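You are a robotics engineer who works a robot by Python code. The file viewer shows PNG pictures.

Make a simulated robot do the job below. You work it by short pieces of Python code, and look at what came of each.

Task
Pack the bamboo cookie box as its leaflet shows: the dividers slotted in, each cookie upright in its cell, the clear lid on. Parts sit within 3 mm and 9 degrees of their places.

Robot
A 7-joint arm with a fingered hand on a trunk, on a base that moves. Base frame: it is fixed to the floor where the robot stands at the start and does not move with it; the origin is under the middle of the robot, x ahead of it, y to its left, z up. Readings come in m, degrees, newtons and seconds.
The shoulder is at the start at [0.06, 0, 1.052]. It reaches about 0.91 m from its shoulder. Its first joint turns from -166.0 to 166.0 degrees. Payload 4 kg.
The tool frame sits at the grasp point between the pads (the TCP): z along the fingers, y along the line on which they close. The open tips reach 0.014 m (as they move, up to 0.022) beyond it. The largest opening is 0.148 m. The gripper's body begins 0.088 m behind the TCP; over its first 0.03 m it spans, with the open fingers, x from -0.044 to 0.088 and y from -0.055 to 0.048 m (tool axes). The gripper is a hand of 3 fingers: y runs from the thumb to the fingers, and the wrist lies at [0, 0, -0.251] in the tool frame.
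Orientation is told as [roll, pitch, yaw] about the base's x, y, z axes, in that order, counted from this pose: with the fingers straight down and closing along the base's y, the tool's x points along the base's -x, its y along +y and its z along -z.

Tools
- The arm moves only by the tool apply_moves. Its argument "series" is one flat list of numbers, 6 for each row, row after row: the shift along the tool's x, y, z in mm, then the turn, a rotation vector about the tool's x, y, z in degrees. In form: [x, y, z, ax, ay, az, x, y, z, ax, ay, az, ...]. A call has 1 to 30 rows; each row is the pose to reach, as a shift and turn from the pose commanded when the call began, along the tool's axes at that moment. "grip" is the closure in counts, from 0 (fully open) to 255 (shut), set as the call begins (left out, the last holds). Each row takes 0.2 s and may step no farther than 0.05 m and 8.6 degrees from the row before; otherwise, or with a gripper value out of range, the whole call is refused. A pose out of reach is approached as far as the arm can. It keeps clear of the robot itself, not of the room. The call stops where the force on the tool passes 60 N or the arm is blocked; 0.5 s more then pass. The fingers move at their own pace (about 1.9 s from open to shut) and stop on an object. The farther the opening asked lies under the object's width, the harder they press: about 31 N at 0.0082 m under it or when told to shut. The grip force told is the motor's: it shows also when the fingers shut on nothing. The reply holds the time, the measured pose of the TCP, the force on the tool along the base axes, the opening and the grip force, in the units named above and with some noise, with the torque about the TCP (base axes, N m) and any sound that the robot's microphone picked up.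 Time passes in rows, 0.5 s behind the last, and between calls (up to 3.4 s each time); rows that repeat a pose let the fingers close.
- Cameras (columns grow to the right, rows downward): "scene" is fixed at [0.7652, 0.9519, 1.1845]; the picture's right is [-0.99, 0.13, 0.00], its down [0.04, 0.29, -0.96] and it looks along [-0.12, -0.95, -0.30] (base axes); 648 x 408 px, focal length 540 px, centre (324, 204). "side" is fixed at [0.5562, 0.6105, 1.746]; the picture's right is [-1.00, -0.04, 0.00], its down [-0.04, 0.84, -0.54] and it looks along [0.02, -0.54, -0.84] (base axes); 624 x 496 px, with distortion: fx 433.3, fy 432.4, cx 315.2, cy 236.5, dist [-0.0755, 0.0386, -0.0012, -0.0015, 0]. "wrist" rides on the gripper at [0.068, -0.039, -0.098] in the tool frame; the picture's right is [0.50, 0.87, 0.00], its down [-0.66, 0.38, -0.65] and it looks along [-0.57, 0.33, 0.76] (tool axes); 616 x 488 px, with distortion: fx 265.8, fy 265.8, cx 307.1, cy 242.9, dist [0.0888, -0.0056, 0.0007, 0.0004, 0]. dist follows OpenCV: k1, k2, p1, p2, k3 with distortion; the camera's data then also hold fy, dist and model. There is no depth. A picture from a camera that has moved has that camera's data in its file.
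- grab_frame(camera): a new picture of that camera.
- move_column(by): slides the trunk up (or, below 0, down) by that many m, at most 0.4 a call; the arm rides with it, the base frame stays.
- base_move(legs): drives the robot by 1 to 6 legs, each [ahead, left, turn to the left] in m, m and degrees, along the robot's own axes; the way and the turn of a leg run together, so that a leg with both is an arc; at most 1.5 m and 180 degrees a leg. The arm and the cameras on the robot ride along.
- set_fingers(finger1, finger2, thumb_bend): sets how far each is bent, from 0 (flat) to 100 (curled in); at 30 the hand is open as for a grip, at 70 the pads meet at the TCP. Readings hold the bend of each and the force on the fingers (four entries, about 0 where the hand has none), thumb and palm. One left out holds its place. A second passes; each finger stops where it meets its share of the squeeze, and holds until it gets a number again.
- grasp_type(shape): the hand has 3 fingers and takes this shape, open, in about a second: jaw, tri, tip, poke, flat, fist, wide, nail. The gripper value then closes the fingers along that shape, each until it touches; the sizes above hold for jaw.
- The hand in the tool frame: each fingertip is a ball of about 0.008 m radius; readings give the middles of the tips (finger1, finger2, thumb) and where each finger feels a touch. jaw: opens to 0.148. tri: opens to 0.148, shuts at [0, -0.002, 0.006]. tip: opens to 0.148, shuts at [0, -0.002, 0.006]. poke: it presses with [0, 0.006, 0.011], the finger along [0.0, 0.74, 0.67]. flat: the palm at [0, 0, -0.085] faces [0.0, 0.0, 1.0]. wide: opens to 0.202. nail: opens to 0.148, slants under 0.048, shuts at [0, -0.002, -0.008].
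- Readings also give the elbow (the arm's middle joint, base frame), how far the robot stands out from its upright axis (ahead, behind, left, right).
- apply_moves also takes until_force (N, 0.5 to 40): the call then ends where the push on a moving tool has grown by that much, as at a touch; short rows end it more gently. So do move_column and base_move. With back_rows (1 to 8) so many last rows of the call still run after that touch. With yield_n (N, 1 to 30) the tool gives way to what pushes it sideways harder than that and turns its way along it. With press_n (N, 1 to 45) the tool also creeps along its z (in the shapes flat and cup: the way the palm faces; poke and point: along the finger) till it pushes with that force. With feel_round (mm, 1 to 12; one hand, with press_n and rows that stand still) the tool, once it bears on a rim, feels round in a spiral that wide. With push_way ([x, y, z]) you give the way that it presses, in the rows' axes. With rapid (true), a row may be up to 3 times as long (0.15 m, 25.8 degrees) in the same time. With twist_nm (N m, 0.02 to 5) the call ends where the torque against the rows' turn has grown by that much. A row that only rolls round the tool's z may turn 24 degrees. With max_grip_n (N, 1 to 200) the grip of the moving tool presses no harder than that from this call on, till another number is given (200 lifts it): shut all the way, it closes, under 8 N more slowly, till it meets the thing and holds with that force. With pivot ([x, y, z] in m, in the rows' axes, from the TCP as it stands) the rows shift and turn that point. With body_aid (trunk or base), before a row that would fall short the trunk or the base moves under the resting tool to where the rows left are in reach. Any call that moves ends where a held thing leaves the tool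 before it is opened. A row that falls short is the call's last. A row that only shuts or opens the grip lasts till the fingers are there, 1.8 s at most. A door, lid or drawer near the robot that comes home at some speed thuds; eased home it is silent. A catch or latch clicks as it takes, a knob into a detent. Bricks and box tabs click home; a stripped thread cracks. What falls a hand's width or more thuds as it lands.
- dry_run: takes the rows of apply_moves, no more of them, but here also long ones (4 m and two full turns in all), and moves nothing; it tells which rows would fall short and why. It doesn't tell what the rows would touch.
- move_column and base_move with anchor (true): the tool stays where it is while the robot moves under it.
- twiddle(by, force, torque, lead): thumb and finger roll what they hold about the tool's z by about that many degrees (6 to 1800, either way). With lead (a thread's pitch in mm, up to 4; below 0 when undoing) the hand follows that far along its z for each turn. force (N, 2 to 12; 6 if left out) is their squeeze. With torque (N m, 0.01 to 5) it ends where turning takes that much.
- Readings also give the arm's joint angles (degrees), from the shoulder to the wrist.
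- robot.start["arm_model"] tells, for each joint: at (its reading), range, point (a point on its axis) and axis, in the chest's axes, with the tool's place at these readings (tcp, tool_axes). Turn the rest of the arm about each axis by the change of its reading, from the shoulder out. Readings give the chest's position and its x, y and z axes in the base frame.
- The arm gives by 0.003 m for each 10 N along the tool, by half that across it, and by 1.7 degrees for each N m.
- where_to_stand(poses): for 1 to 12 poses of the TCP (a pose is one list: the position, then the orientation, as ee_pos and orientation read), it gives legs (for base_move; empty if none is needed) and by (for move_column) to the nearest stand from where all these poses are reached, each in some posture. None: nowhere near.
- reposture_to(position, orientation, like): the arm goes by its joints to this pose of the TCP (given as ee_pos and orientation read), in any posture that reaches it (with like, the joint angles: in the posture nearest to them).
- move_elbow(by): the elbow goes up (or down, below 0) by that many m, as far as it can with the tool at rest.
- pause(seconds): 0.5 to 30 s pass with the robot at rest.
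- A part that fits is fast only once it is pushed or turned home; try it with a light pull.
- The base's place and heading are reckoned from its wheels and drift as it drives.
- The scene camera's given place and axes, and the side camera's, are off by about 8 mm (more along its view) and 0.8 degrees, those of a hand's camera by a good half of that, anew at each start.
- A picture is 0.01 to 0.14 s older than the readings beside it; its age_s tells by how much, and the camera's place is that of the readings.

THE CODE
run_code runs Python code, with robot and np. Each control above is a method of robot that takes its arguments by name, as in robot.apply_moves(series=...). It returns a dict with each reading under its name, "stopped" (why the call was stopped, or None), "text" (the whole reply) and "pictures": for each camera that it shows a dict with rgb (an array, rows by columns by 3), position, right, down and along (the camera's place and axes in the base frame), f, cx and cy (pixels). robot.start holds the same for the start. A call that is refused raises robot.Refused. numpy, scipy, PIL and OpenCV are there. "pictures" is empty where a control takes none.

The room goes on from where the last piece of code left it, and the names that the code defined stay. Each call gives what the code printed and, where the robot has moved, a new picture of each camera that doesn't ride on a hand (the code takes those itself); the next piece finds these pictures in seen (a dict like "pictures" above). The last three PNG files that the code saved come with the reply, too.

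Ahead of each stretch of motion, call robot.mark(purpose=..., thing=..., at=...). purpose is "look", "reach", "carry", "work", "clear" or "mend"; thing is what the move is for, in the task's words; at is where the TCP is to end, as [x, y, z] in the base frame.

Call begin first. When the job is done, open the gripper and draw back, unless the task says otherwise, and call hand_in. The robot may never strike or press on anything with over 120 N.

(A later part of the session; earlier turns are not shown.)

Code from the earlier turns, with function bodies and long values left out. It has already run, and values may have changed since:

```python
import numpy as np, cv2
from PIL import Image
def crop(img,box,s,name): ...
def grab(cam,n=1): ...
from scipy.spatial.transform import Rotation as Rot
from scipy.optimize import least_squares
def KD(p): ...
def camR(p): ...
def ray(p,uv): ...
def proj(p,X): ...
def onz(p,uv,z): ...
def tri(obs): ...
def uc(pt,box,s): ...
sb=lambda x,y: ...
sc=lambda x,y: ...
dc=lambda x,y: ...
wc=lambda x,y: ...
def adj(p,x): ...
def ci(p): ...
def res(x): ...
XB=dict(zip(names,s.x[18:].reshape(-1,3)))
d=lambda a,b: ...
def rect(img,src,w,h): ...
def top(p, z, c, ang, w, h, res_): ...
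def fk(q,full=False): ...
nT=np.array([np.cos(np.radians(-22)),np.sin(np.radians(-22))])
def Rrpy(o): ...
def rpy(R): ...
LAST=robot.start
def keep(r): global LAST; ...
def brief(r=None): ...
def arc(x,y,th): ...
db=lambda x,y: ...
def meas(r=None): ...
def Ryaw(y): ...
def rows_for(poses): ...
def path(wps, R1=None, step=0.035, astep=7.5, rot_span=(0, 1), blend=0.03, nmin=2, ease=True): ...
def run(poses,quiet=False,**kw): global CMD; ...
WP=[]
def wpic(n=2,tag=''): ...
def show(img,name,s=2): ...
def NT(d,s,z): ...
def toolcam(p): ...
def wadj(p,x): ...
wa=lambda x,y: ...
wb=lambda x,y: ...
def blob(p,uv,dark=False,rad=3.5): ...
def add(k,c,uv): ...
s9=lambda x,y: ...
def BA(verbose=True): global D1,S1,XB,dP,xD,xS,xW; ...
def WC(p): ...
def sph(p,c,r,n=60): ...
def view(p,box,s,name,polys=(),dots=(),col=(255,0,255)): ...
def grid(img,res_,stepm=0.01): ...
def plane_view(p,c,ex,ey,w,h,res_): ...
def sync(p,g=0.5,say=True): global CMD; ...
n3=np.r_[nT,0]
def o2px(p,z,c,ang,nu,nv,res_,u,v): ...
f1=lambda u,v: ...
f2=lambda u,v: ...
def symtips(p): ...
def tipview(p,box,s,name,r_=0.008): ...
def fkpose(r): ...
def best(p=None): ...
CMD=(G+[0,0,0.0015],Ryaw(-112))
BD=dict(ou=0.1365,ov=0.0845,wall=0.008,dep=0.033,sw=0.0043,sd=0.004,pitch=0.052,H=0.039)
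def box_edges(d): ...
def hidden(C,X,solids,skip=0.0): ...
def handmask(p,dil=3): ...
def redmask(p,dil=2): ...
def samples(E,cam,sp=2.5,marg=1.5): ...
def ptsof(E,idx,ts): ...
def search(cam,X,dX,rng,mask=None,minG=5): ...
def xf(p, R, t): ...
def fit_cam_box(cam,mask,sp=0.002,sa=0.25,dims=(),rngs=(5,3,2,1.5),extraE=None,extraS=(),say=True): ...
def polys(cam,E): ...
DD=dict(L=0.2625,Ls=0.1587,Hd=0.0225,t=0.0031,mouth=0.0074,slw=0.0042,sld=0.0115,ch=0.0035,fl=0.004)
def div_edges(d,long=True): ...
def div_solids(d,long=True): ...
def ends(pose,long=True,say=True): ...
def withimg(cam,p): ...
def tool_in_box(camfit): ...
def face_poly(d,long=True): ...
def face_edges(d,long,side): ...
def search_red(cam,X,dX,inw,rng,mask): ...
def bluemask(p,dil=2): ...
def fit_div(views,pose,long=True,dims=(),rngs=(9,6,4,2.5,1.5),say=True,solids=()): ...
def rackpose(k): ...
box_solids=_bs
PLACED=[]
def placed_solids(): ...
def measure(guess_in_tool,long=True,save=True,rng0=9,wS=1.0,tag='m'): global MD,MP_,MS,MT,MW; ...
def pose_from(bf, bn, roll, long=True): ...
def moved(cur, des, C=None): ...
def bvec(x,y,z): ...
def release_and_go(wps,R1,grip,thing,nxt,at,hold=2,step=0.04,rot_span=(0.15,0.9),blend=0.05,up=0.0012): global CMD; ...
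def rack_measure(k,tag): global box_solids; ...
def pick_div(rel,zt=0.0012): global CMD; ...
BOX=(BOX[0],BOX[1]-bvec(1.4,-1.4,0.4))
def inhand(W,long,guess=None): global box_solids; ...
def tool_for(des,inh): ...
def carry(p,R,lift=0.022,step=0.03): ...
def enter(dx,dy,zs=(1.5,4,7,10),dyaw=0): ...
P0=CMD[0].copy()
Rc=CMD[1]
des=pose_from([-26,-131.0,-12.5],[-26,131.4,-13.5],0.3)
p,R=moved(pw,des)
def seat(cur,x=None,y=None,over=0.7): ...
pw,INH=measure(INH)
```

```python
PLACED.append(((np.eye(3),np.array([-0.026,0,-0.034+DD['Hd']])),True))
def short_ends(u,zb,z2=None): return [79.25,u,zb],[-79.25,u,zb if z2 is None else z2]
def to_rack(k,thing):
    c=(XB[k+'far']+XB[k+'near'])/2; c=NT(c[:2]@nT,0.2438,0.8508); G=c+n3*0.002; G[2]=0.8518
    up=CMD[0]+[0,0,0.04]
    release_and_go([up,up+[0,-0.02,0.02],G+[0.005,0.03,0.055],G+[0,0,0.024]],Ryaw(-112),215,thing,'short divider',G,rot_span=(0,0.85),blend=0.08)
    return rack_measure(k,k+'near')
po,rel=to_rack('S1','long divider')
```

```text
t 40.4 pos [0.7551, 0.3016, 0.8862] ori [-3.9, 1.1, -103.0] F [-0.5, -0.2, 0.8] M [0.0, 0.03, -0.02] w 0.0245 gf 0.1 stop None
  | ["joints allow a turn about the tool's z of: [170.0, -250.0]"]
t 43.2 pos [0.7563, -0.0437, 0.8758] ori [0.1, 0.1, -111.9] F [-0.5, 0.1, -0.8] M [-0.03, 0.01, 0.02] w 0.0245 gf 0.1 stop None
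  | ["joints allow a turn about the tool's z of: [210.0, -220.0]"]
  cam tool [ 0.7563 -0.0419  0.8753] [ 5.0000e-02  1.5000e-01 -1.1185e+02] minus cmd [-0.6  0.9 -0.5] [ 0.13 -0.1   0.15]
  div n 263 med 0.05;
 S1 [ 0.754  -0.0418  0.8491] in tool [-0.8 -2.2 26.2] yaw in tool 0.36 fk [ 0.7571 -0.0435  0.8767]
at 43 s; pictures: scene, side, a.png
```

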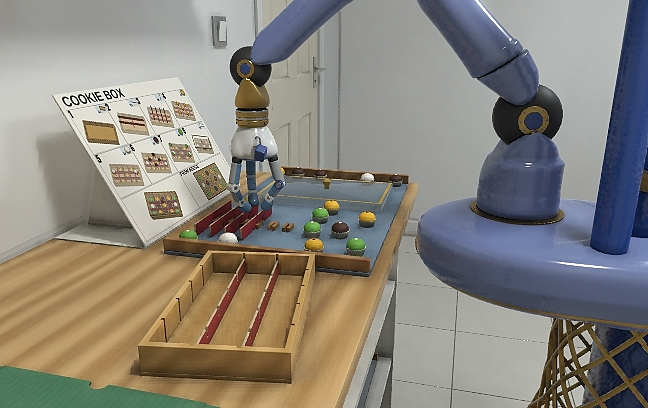

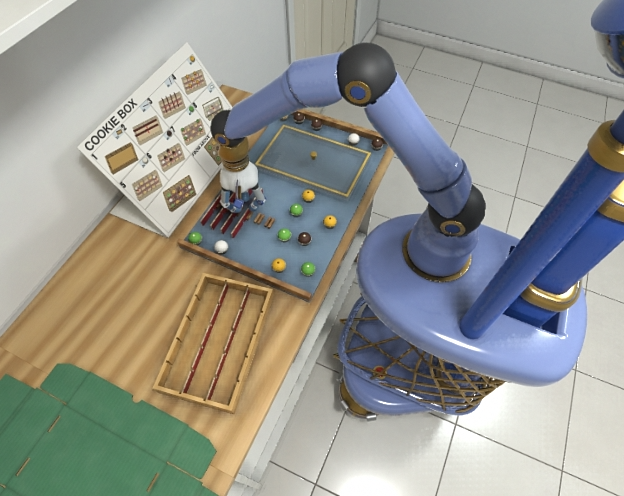

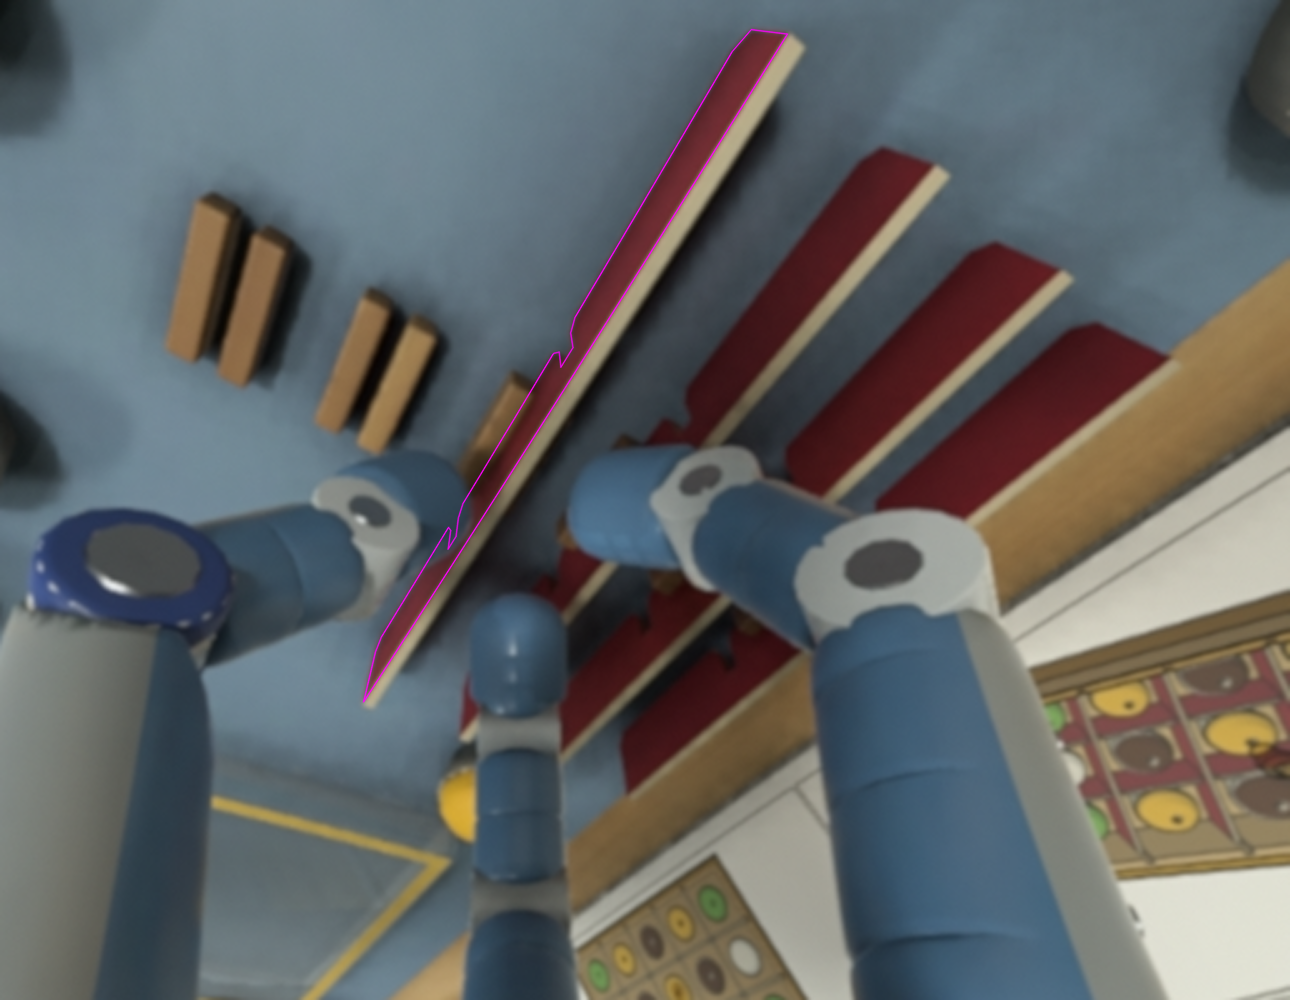

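```python
def pick_short(rel,u):
    global INH
    Gp=pick_div(rel,0.0015)
    assert LAST['finger_force']>5
    T=BOX[1]+bvec(0,u+2,-10)
    robot.mark(purpose='carry',thing='short divider',at=T.tolist())
    run(path([CMD[0]+[0,0,0.045]],step=0.014))
    print(LAST['fingertips'],LAST['finger forces'])
    W=wpic(3,'Slift'); INH=inhand(W,False)
    des=pose_from(*short_ends(u,6.5),0); p,R=tool_for(des,INH); print(p,rpy(R))
    return p,R
p,R=pick_short(rel,78)
```

```text
t 44.2 pos [0.7571, -0.0449, 0.8524] ori [0.1, 0.1, -112.0] F [0.8, -0.3, 0.0] M [0.01, 0.01, 0.0] w 0.0245 gf 0.1 stop None
  | ["joints allow a turn about the tool's z of: [210.0, -220.0]"]
t 45.9 pos [0.7569, -0.0448, 0.8526] ori [0.1, 0.1, -111.9] F [-0.3, 0.2, -0.4] M [0.01, 0.01, -0.03] w 0.0091 gf 11.3 stop None
  | ['mean force: [-0.27, 0.12, -0.01]', 'touch: [[0.0042, 0.0005, 0.003], [-0.0044, 0.0011, 0.0021], [0.0, -0.0041, 0.0046]]', "joints allow a turn about the tool's z of: [210.0, -220.0]"]
[[0.0063, 0.0048, 0.0029], [-0.0067, 0.0042, 0.0039], [0.0, -0.0097, 0.005]] [7.4, 8.1, 0.0, 0.1, 10.2, 0.0]
t 47.2 pos [0.7566, -0.045, 0.8972] ori [0.2, 0.1, -112.0] F [0.2, 0.2, -0.6] M [0.01, 0.0, 0.0] w 0.0084 gf 9.2 stop None
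  | ['touch: [[0.0043, 0.0005, 0.0036], [-0.0048, 0.0003, 0.0045], [0.0, -0.0044, 0.0048]]', "joints allow a turn about the tool's z of: [210.0, -220.0]"]
[[0.0068, 0.0037, 0.0029], [-0.0067, 0.0042, 0.0039], [0.0, -0.0097, 0.005]] [5.4, 6.5, 0.1, 0.0, 8.6, 0.0]
  div n 292 med 0.05;
 in hand [ 0.8 -2.4  0.3] long axis [1.    0.016 0.008] up [ 0.009 -0.058 -0.998]
[0.79541339 0.37540121 0.88728841] [ -3.35380919   0.52816043 -11.11455807]
at 47 s; pictures: scene, side, c.png
```

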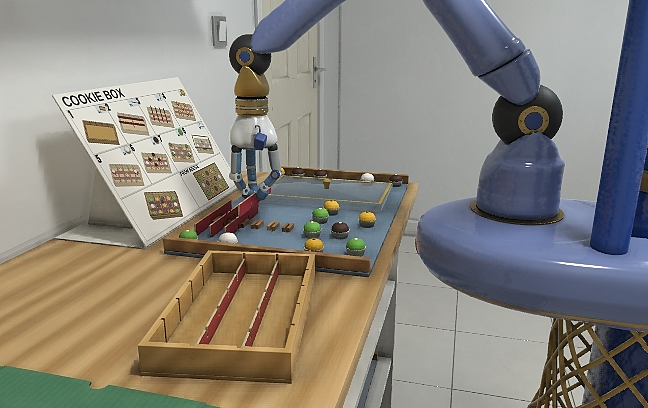

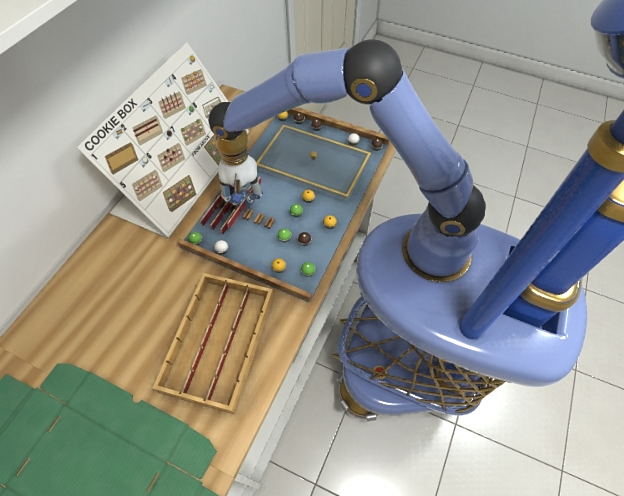

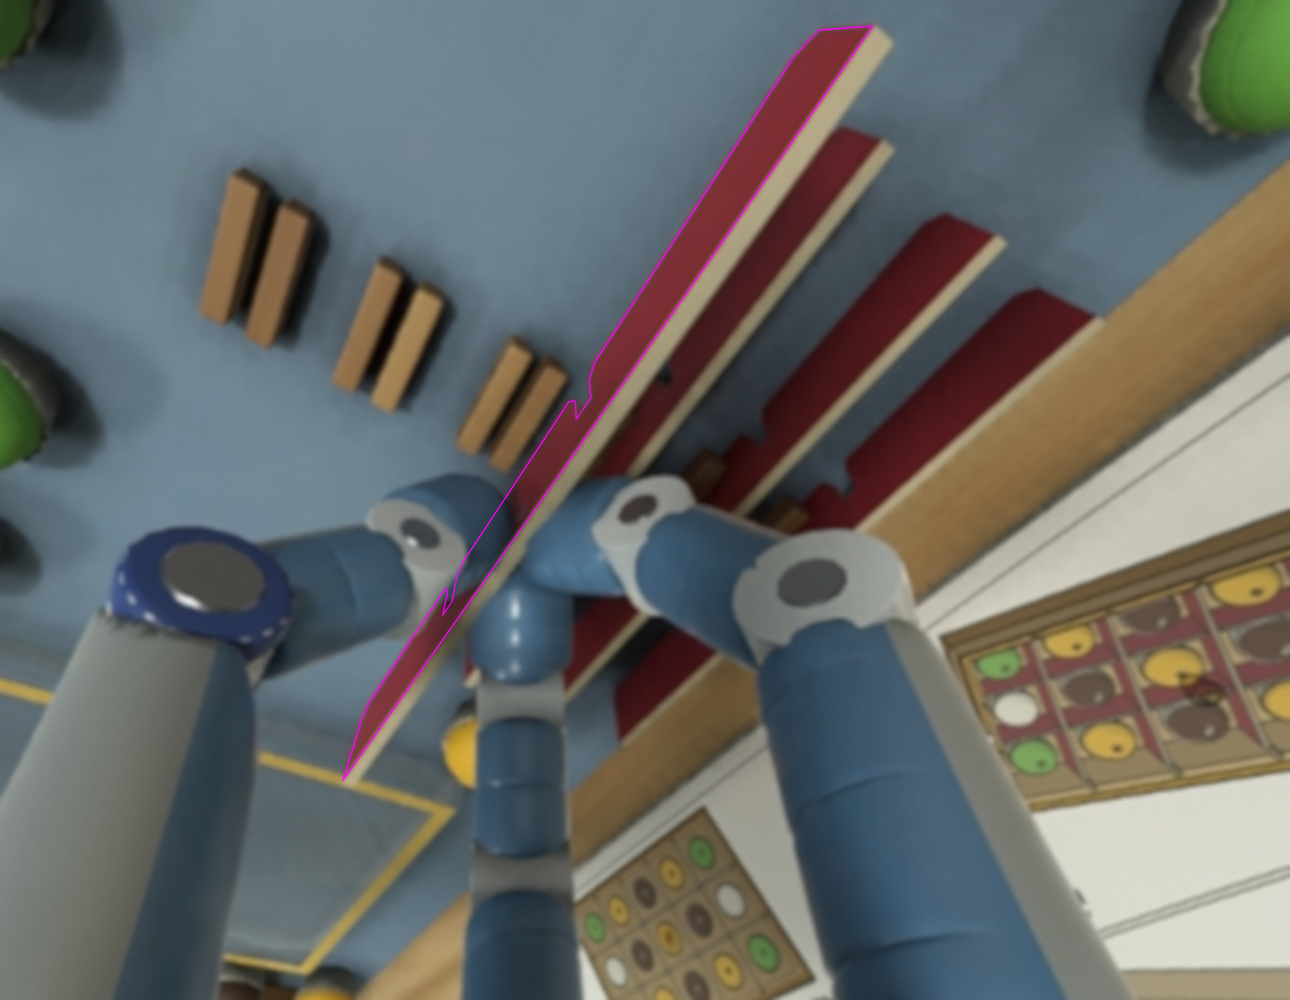

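```python
carry(p,R,0.018,step=0.035)
pw,INH=measure(INH,False)
```

```text
t 52.0 pos [0.7965, 0.3739, 0.8889] ori [-3.2, 0.7, -11.4] F [0.6, 0.1, -0.1] M [0.02, 0.0, 0.0] w 0.0082 gf 9.2 stop None
  | ['touch: [[0.006, -0.0013, 0.0044], [-0.0053, -0.0007, 0.004], [-0.0001, -0.0052, 0.0054]]', "joints allow a turn about the tool's z of: [240.0, -150.0]"]
  box fit n 580 med 0.34 dpos [-0.15 -4.7   1.24] drot [0.17 0.5  0.12] {}
  div n 222 med 0.04;
  bottom ends [[79.3, 72.79, 7.78], [-79.2, 73.31, 6.99]] top ends [[79.18, 72.5, 31.08], [-79.31, 73.02, 30.29]] roll 0.71
  div n 98 med 0.14;  div n 1 med 0.04;
  bottom ends [[78.86, 72.77, 8.37], [-79.61, 75.07, 6.8]] top ends [[78.62, 71.56, 31.63], [-79.86, 73.87, 30.06]] roll 2.97
  tool in box [ 0.7 75.4 31.1] div in tool [ 0.8 -2.6  0.6]
at 52 s; pictures: scene, side, a.png, b.png
```

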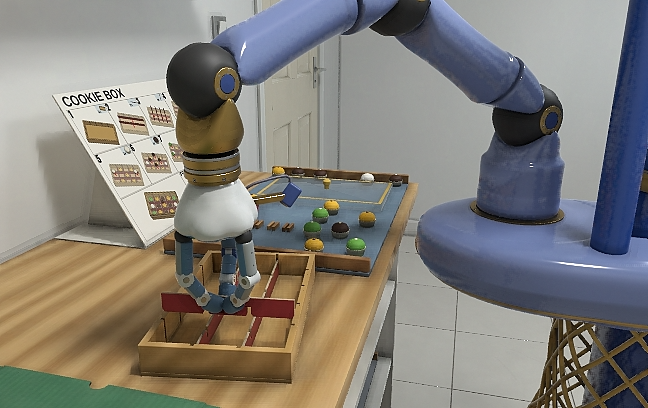

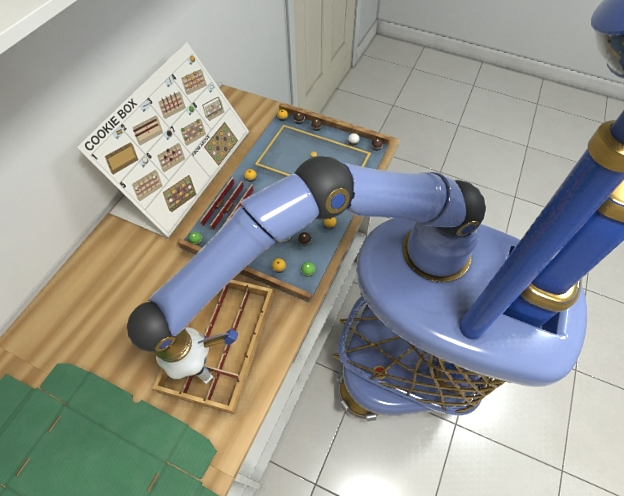

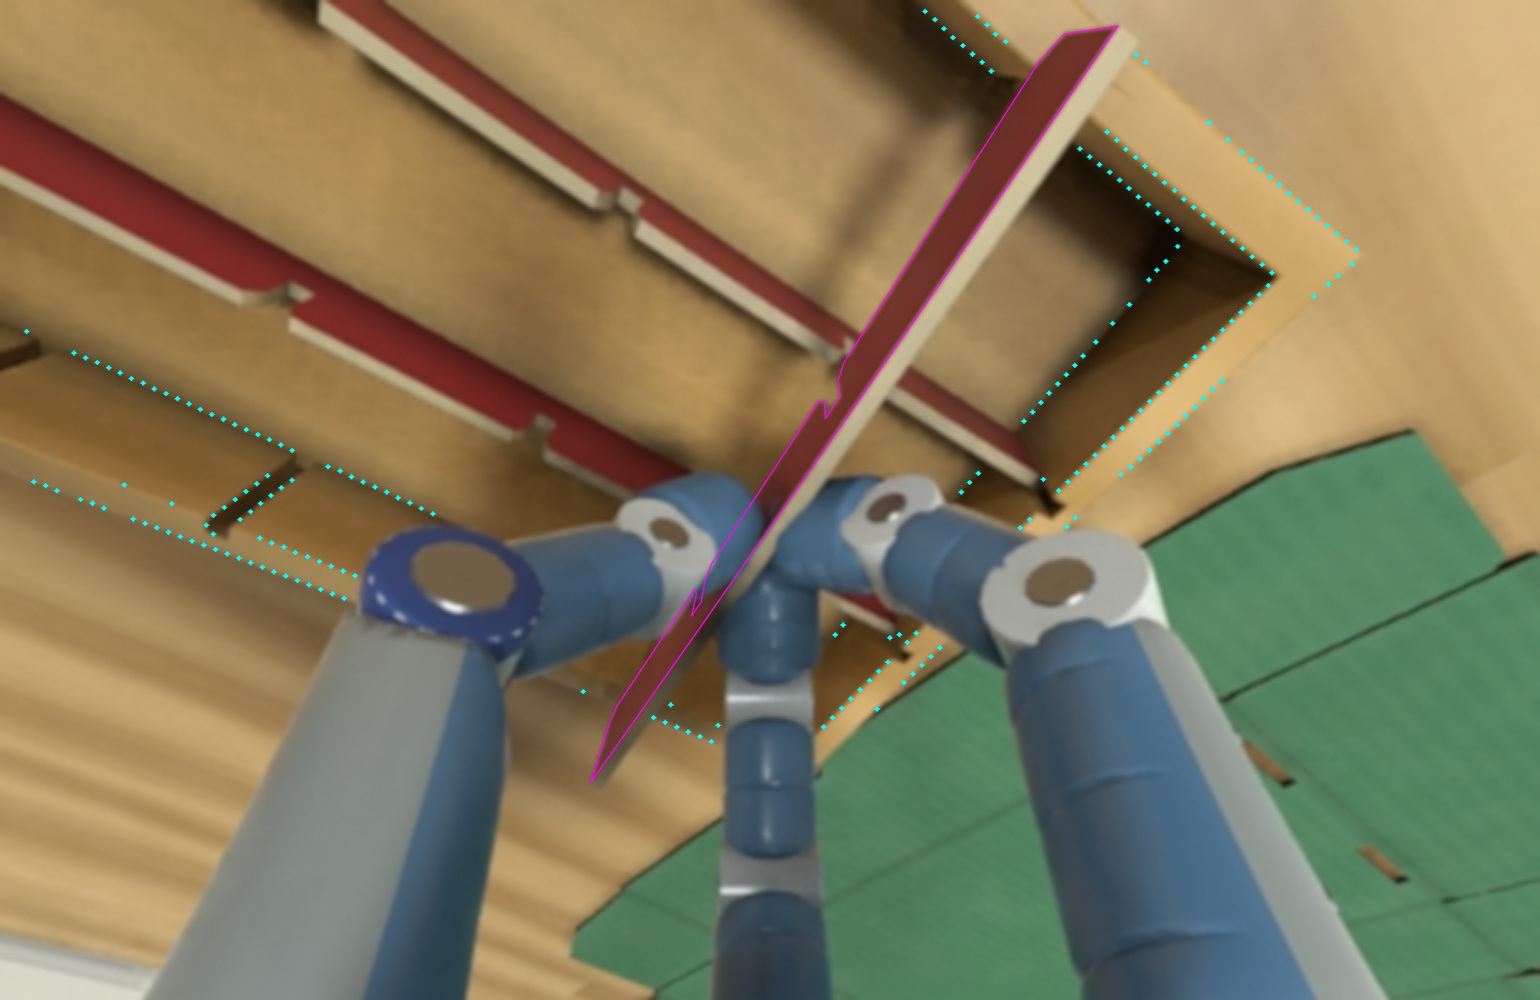

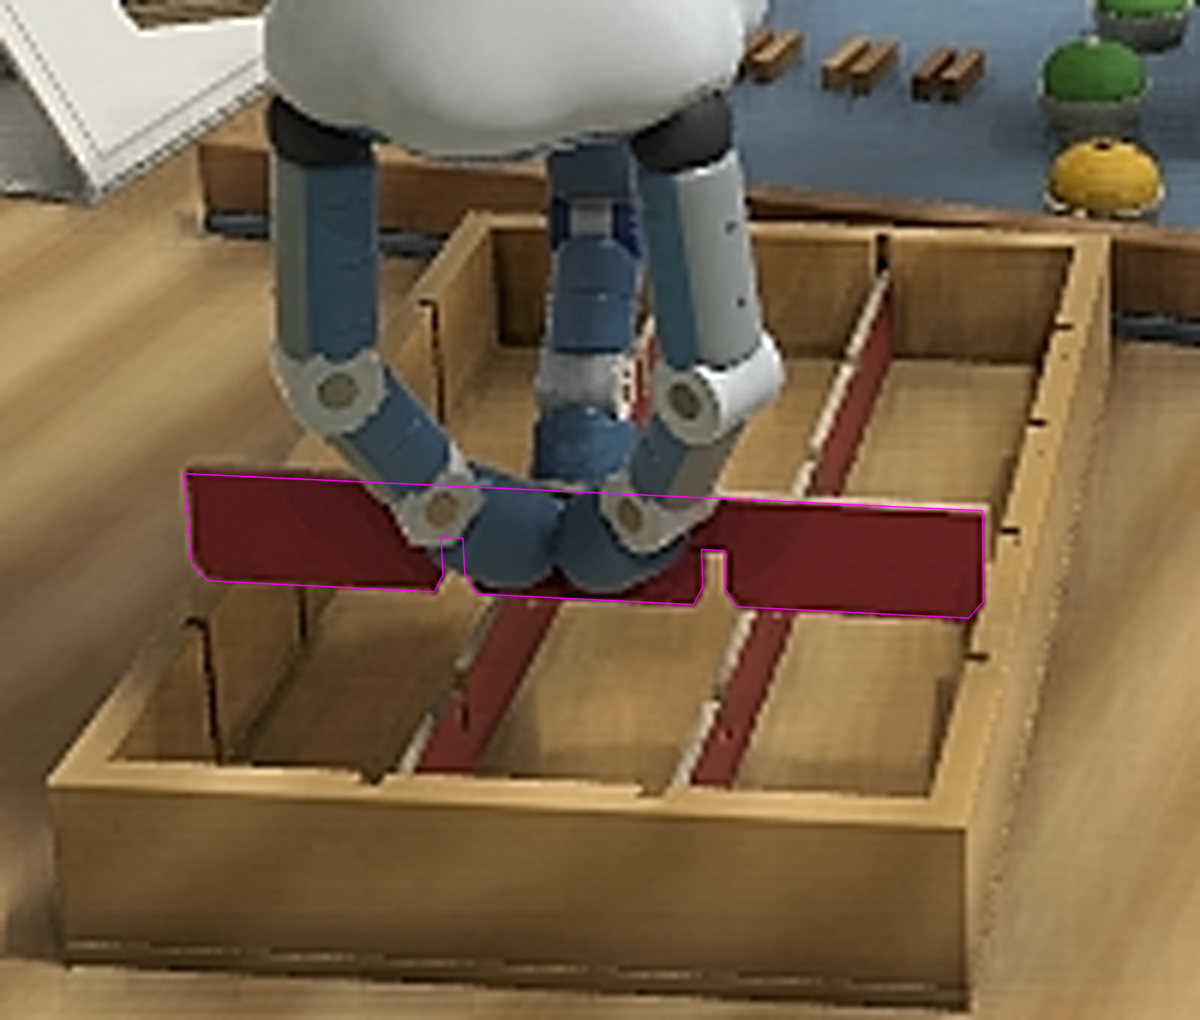

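```python
for i,W in enumerate(WP):
    if W['tag'] in('m','L1box') and i%2==(len(WP)-1)%2:
        c=xf(WC(W),*BOX); mk=handmask(W)|redmask(W,7)
        c,_,m,r=fit_cam_box(c,mk,rngs=(6,4,3),say=False)
        print(i,end=''); fit_cam_box(c,mk,sp=0.003,sa=0.4,dims=('ou','ov','wall','dep','sw','sd'),rngs=(3,2,1.5))
```

```text
8  box fit n 767 med 0.18 dpos [ 0.35 -0.16  0.05] drot [ 0.08  0.11 -0.02] {'ou': np.float64(135.23), 'ov': np.float64(84.1), 'wall': np.float64(7.86), 'dep': np.float64(33.93), 'sw': np.float64(4.2), 'sd': np.float64(3.8)}
10  box fit n 904 med 0.19 dpos [ 0.06 -0.15  0.09] drot [ 0.07  0.03 -0.02] {'ou': np.float64(135.11), 'ov': np.float64(84.19), 'wall': np.float64(7.94), 'dep': np.float64(33.7), 'sw': np.float64(4.23), 'sd': np.float64(3.93)}
16  box fit n 731 med 0.22 dpos [-0.05  0.29  0.55] drot [-0.06  0.03 -0.05] {'ou': np.float64(137.12), 'ov': np.float64(84.49), 'wall': np.float64(8.04), 'dep': np.float64(33.81), 'sw': np.float64(4.29), 'sd': np.float64(3.86)}
18  box fit n 718 med 0.21 dpos [-0.13  0.37  0.48] drot [-0.12 -0.   -0.04] {'ou': np.float64(137.27), 'ov': np.float64(84.5), 'wall': np.float64(8.04), 'dep': np.float64(33.75), 'sw': np.float64(4.26), 'sd': np.float64(3.87)}
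22  box fit n 589 med 0.2 dpos [-0.32  0.4   1.15] drot [-0.16  0.04  0.17] {'ou': np.float64(136.76), 'ov': np.float64(84.99), 'wall': np.float64(8.07), 'dep': np.float64(33.79), 'sw': np.float64(4.09), 'sd': np.float64(4.29)}
at 52 s; pictures: none, as the robot has not moved
```

```python
FITS={}
for i,W in enumerate(WP):
    if W['tag'] in('m',):
        c=xf(WC(W),*BOX); mk=handmask(W)|redmask(W,7)
        c,_,m,r=fit_cam_box(c,mk,rngs=(6,4,3,2),say=False); FITS[i]=(c,mk)
def joint(ids,dims,intr,rounds=(2.5,2)):
    nd,ni=len(dims),len(intr); x=np.zeros(nd+ni+6*len(ids))
    def mk(x):
        dd=dict(BD)
        for k,v in zip(dims,x[:nd]): dd[k]=BD[k]+v
        I=dict(zip(intr,x[nd:nd+ni])); cs=[]
        for j,i in enumerate(ids):
            c=adj(FITS[i][0],x[nd+ni+6*j:nd+ni+6*j+6])
            c['f']=c['f']*(1+I.get('f',0)); c['fy']=c['fy']*(1+I.get('f',0)+I.get('fy',0)); c['cx']+=I.get('cx',0)*266; c['cy']+=I.get('cy',0)*266
            c['dist']=c['dist']+[I.get('k1',0),I.get('k2',0),I.get('p1',0),I.get('p2',0),0]; cs.append(c)
        return cs,box_edges(dd),dd,I
    for rng in rounds:
        cs,E,dd,I=mk(x); M=[]
        for c,i in zip(cs,ids):
            idx,ts=samples(E,c,4); X=ptsof(E,idx,ts); dX=E[idx,1]-E[idx,0]; dX/=np.linalg.norm(dX,axis=1,keepdims=True)
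            m,n,ok,g=search(c,X,dX,rng,FITS[i][1]); ok&=~hidden(c['position'],X,box_solids(dd)+placed_solids(),0.0045)
            M.append((idx[ok],ts[ok],m[ok],n[ok],np.clip(g[ok]/20,.3,1)))
        def res(x):
            cs,E,_,_=mk(x); return np.concatenate([((proj(c,ptsof(E,i,t))-m)*n).sum(1)*w/0.3 for c,(i,t,m,n,w) in zip(cs,M)]+[x[:nd]/0.002,x[nd:nd+ni]/0.02])
        s=least_squares(res,x,loss='cauchy',x_scale=0.001,max_nfev=15); x=s.x
    cs,E,dd,I=mk(x); rs=[((proj(c,ptsof(E,i,t))-m)*n).sum(1) for c,(i,t,m,n,w) in zip(cs,M)]
    print('cost',round(s.cost,1),'med',[np.median(np.abs(r)).round(2) for r in rs],{k:round(dd[k]*1000,2) for k in dims},{k:round(v,4) for k,v in I.items()})
    return cs,dd,I,M,rs
ids=[8,10,11,15,18,19,22]
o1=joint(ids,('ou','ov','wall','dep','sw','sd'),())
o2=joint(ids,('ou','ov','wall','dep','sw','sd'),('f','fy','cx','cy','k1','k2'))
def resview(o,j,name):
    cs,dd,I,M,rs=o; c=cs[j]; img=cv2.resize(c['rgb'][:400],None,fx=2.5,fy=2.5,interpolation=cv2.INTER_CUBIC)
    for m,n,r in zip(M[j][2],M[j][3],rs[j]):
        a=(m+.5)*2.5; b=a-n*r*40; cv2.line(img,tuple(a.astype(int)),tuple(b.astype(int)),(0,0,255),1,cv2.LINE_AA)
    Image.fromarray(img).save(name)
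resview(o1,1,'a.png');resview(o1,4,'b.png');resview(o1,6,'c.png')
```

```text
cost 969.2 med [np.float64(0.21), np.float64(0.2), np.float64(0.29), np.float64(0.22), np.float64(0.24), np.float64(0.28), np.float64(0.26)] {'ou': np.float64(135.81), 'ov': np.float64(84.23), 'wall': np.float64(7.96), 'dep': np.float64(33.73), 'sw': np.float64(4.23), 'sd': np.float64(3.87)} {}
cost 893.9 med [np.float64(0.18), np.float64(0.16), np.float64(0.25), np.float64(0.2), np.float64(0.2), np.float64(0.24), np.float64(0.29)] {'ou': np.float64(136.14), 'ov': np.float64(84.35), 'wall': np.float64(7.96), 'dep': np.float64(33.76), 'sw': np.float64(4.18), 'sd': np.float64(3.88)} {'f': np.float64(-0.0019), 'fy': np.float64(-0.0031), 'cx': np.float64(-0.0001), 'cy': np.float64(-0.0037), 'k1': np.float64(0.0009), 'k2': np.float64(0.002)}
at 52 s; pictures: a.png, b.png, c.png
```

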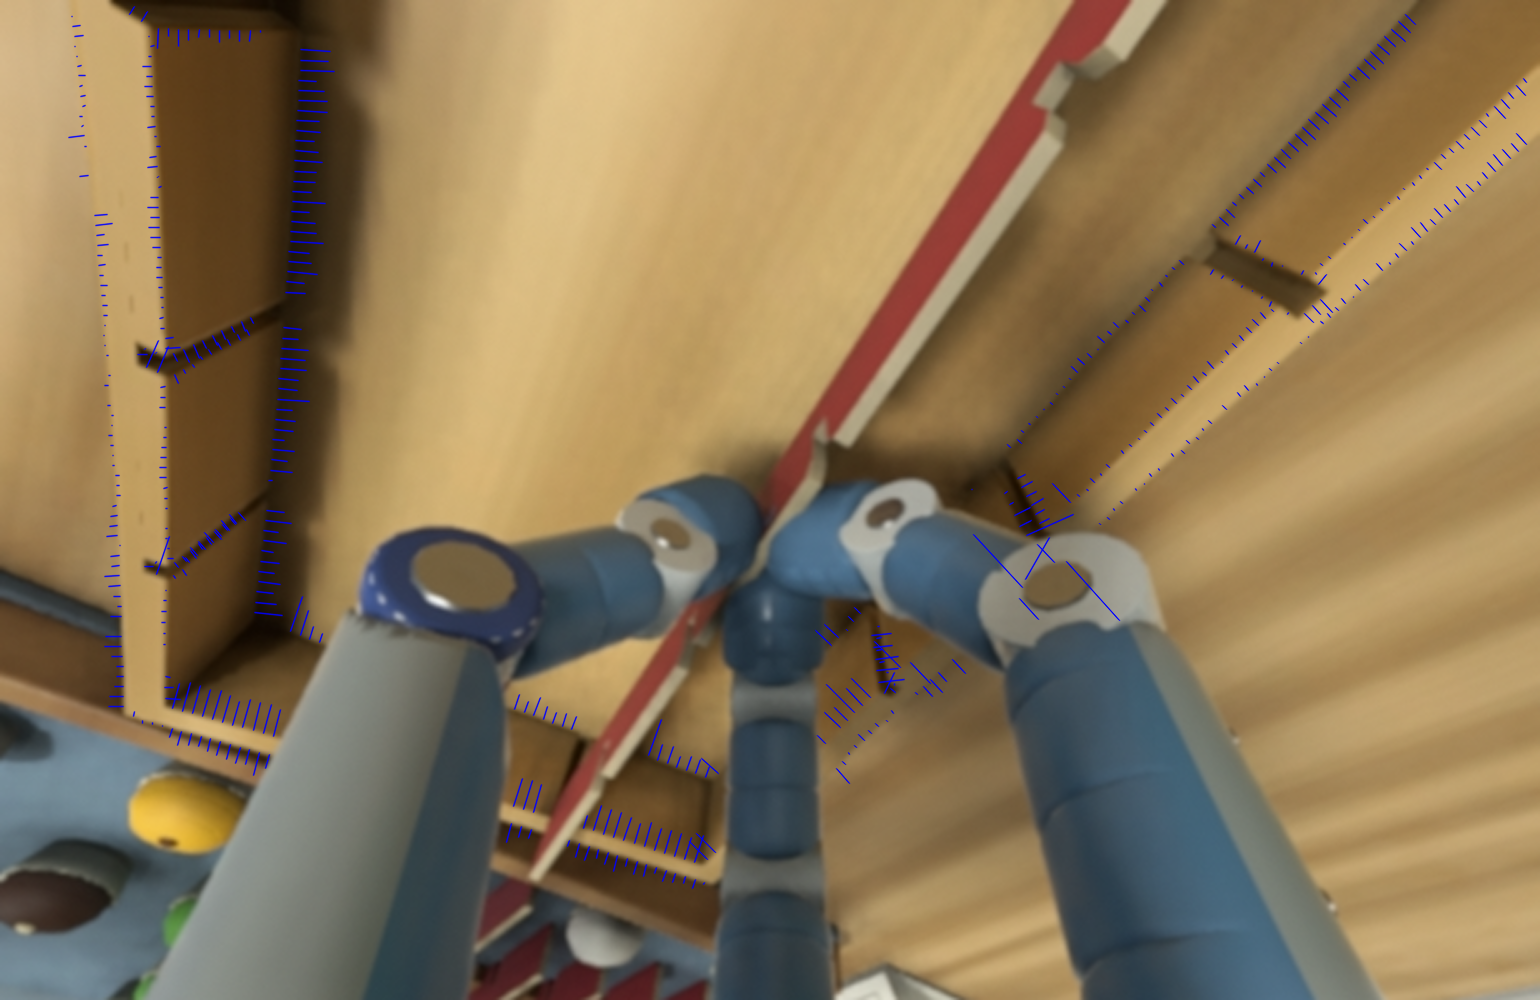

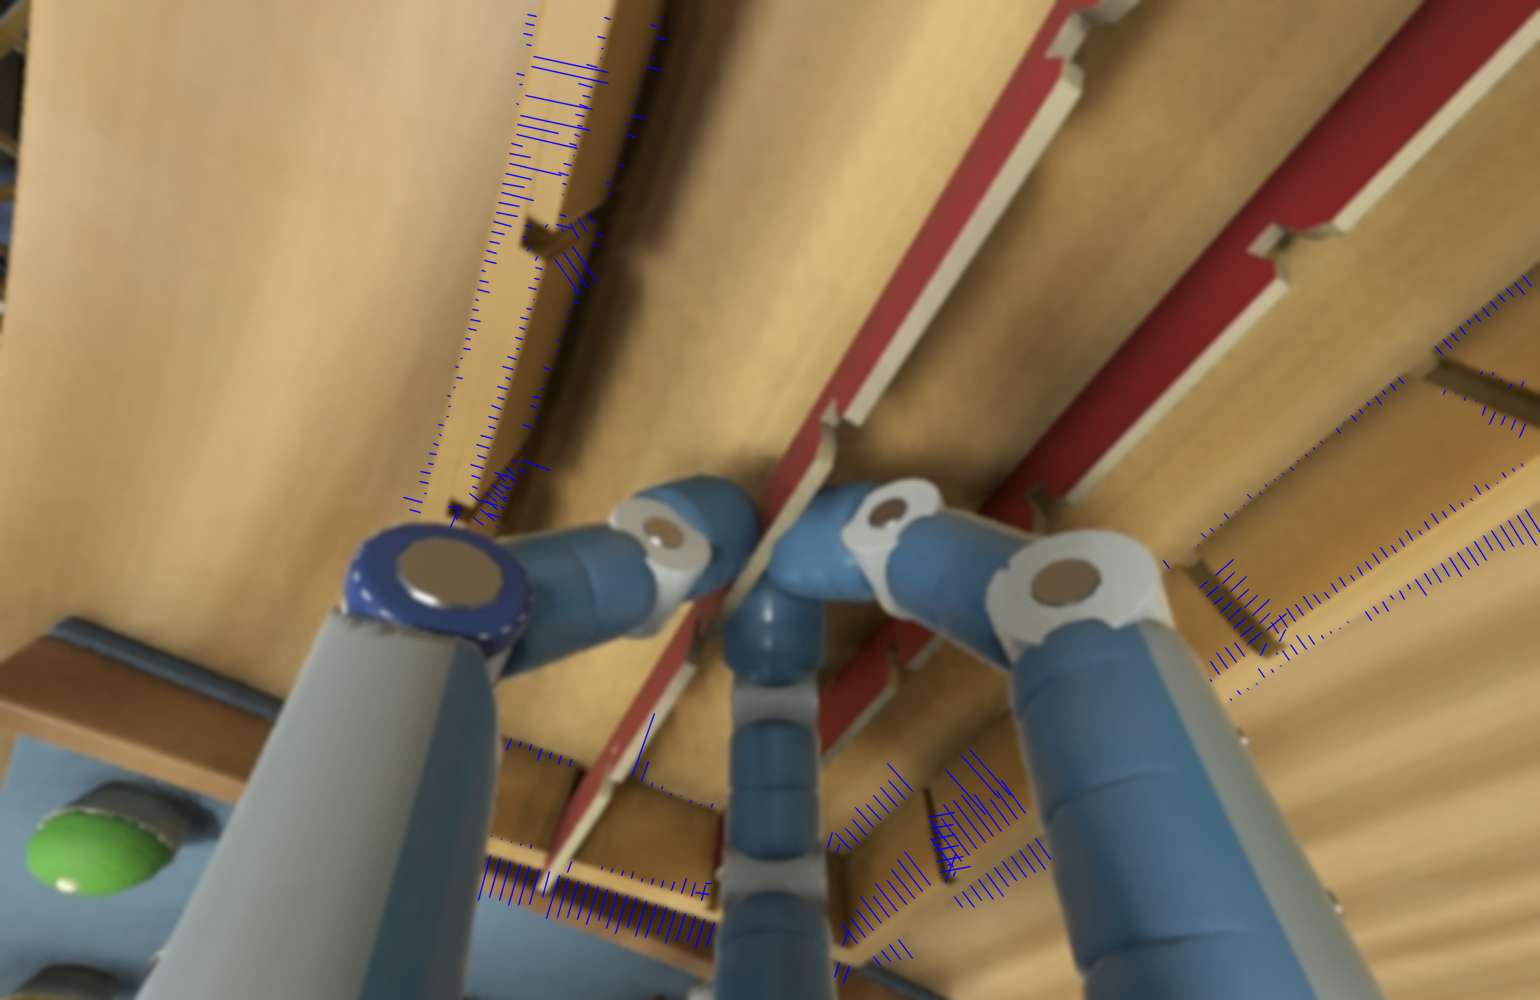

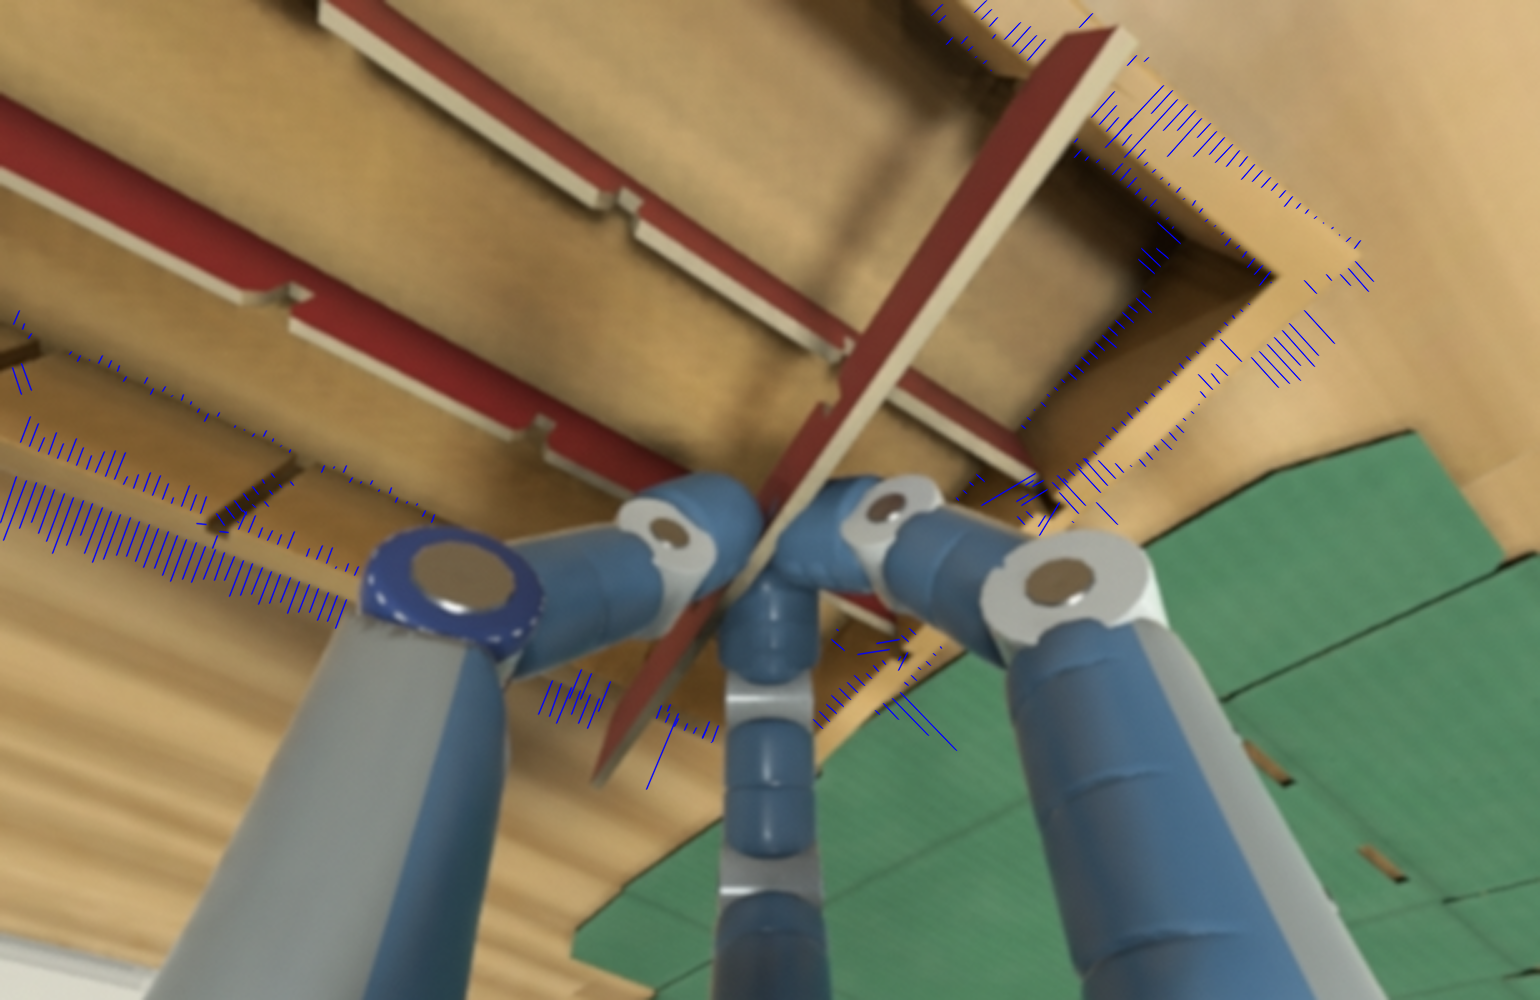

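```python
BD.update(ou=0.1362,ov=0.0844,dep=0.0338,sw=0.0042,sd=0.0039)
c,_,m,r=fit_cam_box(MW,handmask(WP[-1])|redmask(WP[-1],7),rngs=(3,2,1.5),extraS=placed_solids())
tt,Rt=tool_in_box(c); pw=(Rt@INH[0],Rt@INH[1]+tt); ends(pw,False)
des=pose_from(*short_ends(78,3),0); p,R=moved(pw,des)
run(path([p],R,step=0.004))
pw,INH=measure(INH,False)
view(MW,(330,0,520,130),8,'c.png',polys(MW,box_edges(BD)))
```

```text
box fit n 587 med 0.26 dpos [-0.07  0.24  0.37] drot [-0.11  0.01  0.06] {}

  bottom ends [[79.17, 72.94, 8.05], [-79.33, 73.29, 7.3]] top ends [[79.05, 72.7, 31.35], [-79.44, 73.04, 30.6]] roll 0.6
t 52.8 pos [0.7986, 0.3784, 0.8834] ori [-3.7, 0.7, -10.8] F [0.2, 0.3, 0.2] M [-0.01, 0.0, 0.01] w 0.0082 gf 9.0 stop None
  | ['touch: [[0.0058, -0.001, 0.0043], [-0.0053, -0.0011, 0.0032], [0.0004, -0.0051, 0.0048]]', "joints allow a turn about the tool's z of: [230.0, -150.0]"]
  box fit n 580 med 0.26 dpos [-0.31 -2.87  1.34] drot [-0.1   0.37  0.19] {}
  div n 215 med 0.05;
  bottom ends [[78.85, 78.59, 2.24], [-79.65, 77.46, 1.86]] top ends [[78.79, 78.58, 25.54], [-79.71, 77.45, 25.16]] roll 0.01
  div n 100 med 0.11;  div n 0 med None;
  bottom ends [[78.74, 78.39, 3.17], [-79.75, 77.75, 0.79]] top ends [[78.39, 77.49, 26.45], [-80.09, 76.84, 24.07]] roll 2.22
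  tool in box [ 0.2 80.6 26. ] div in tool [ 0.7 -2.5  0.8]
at 53 s; pictures: scene, side, a.png, b.png, c.png
```

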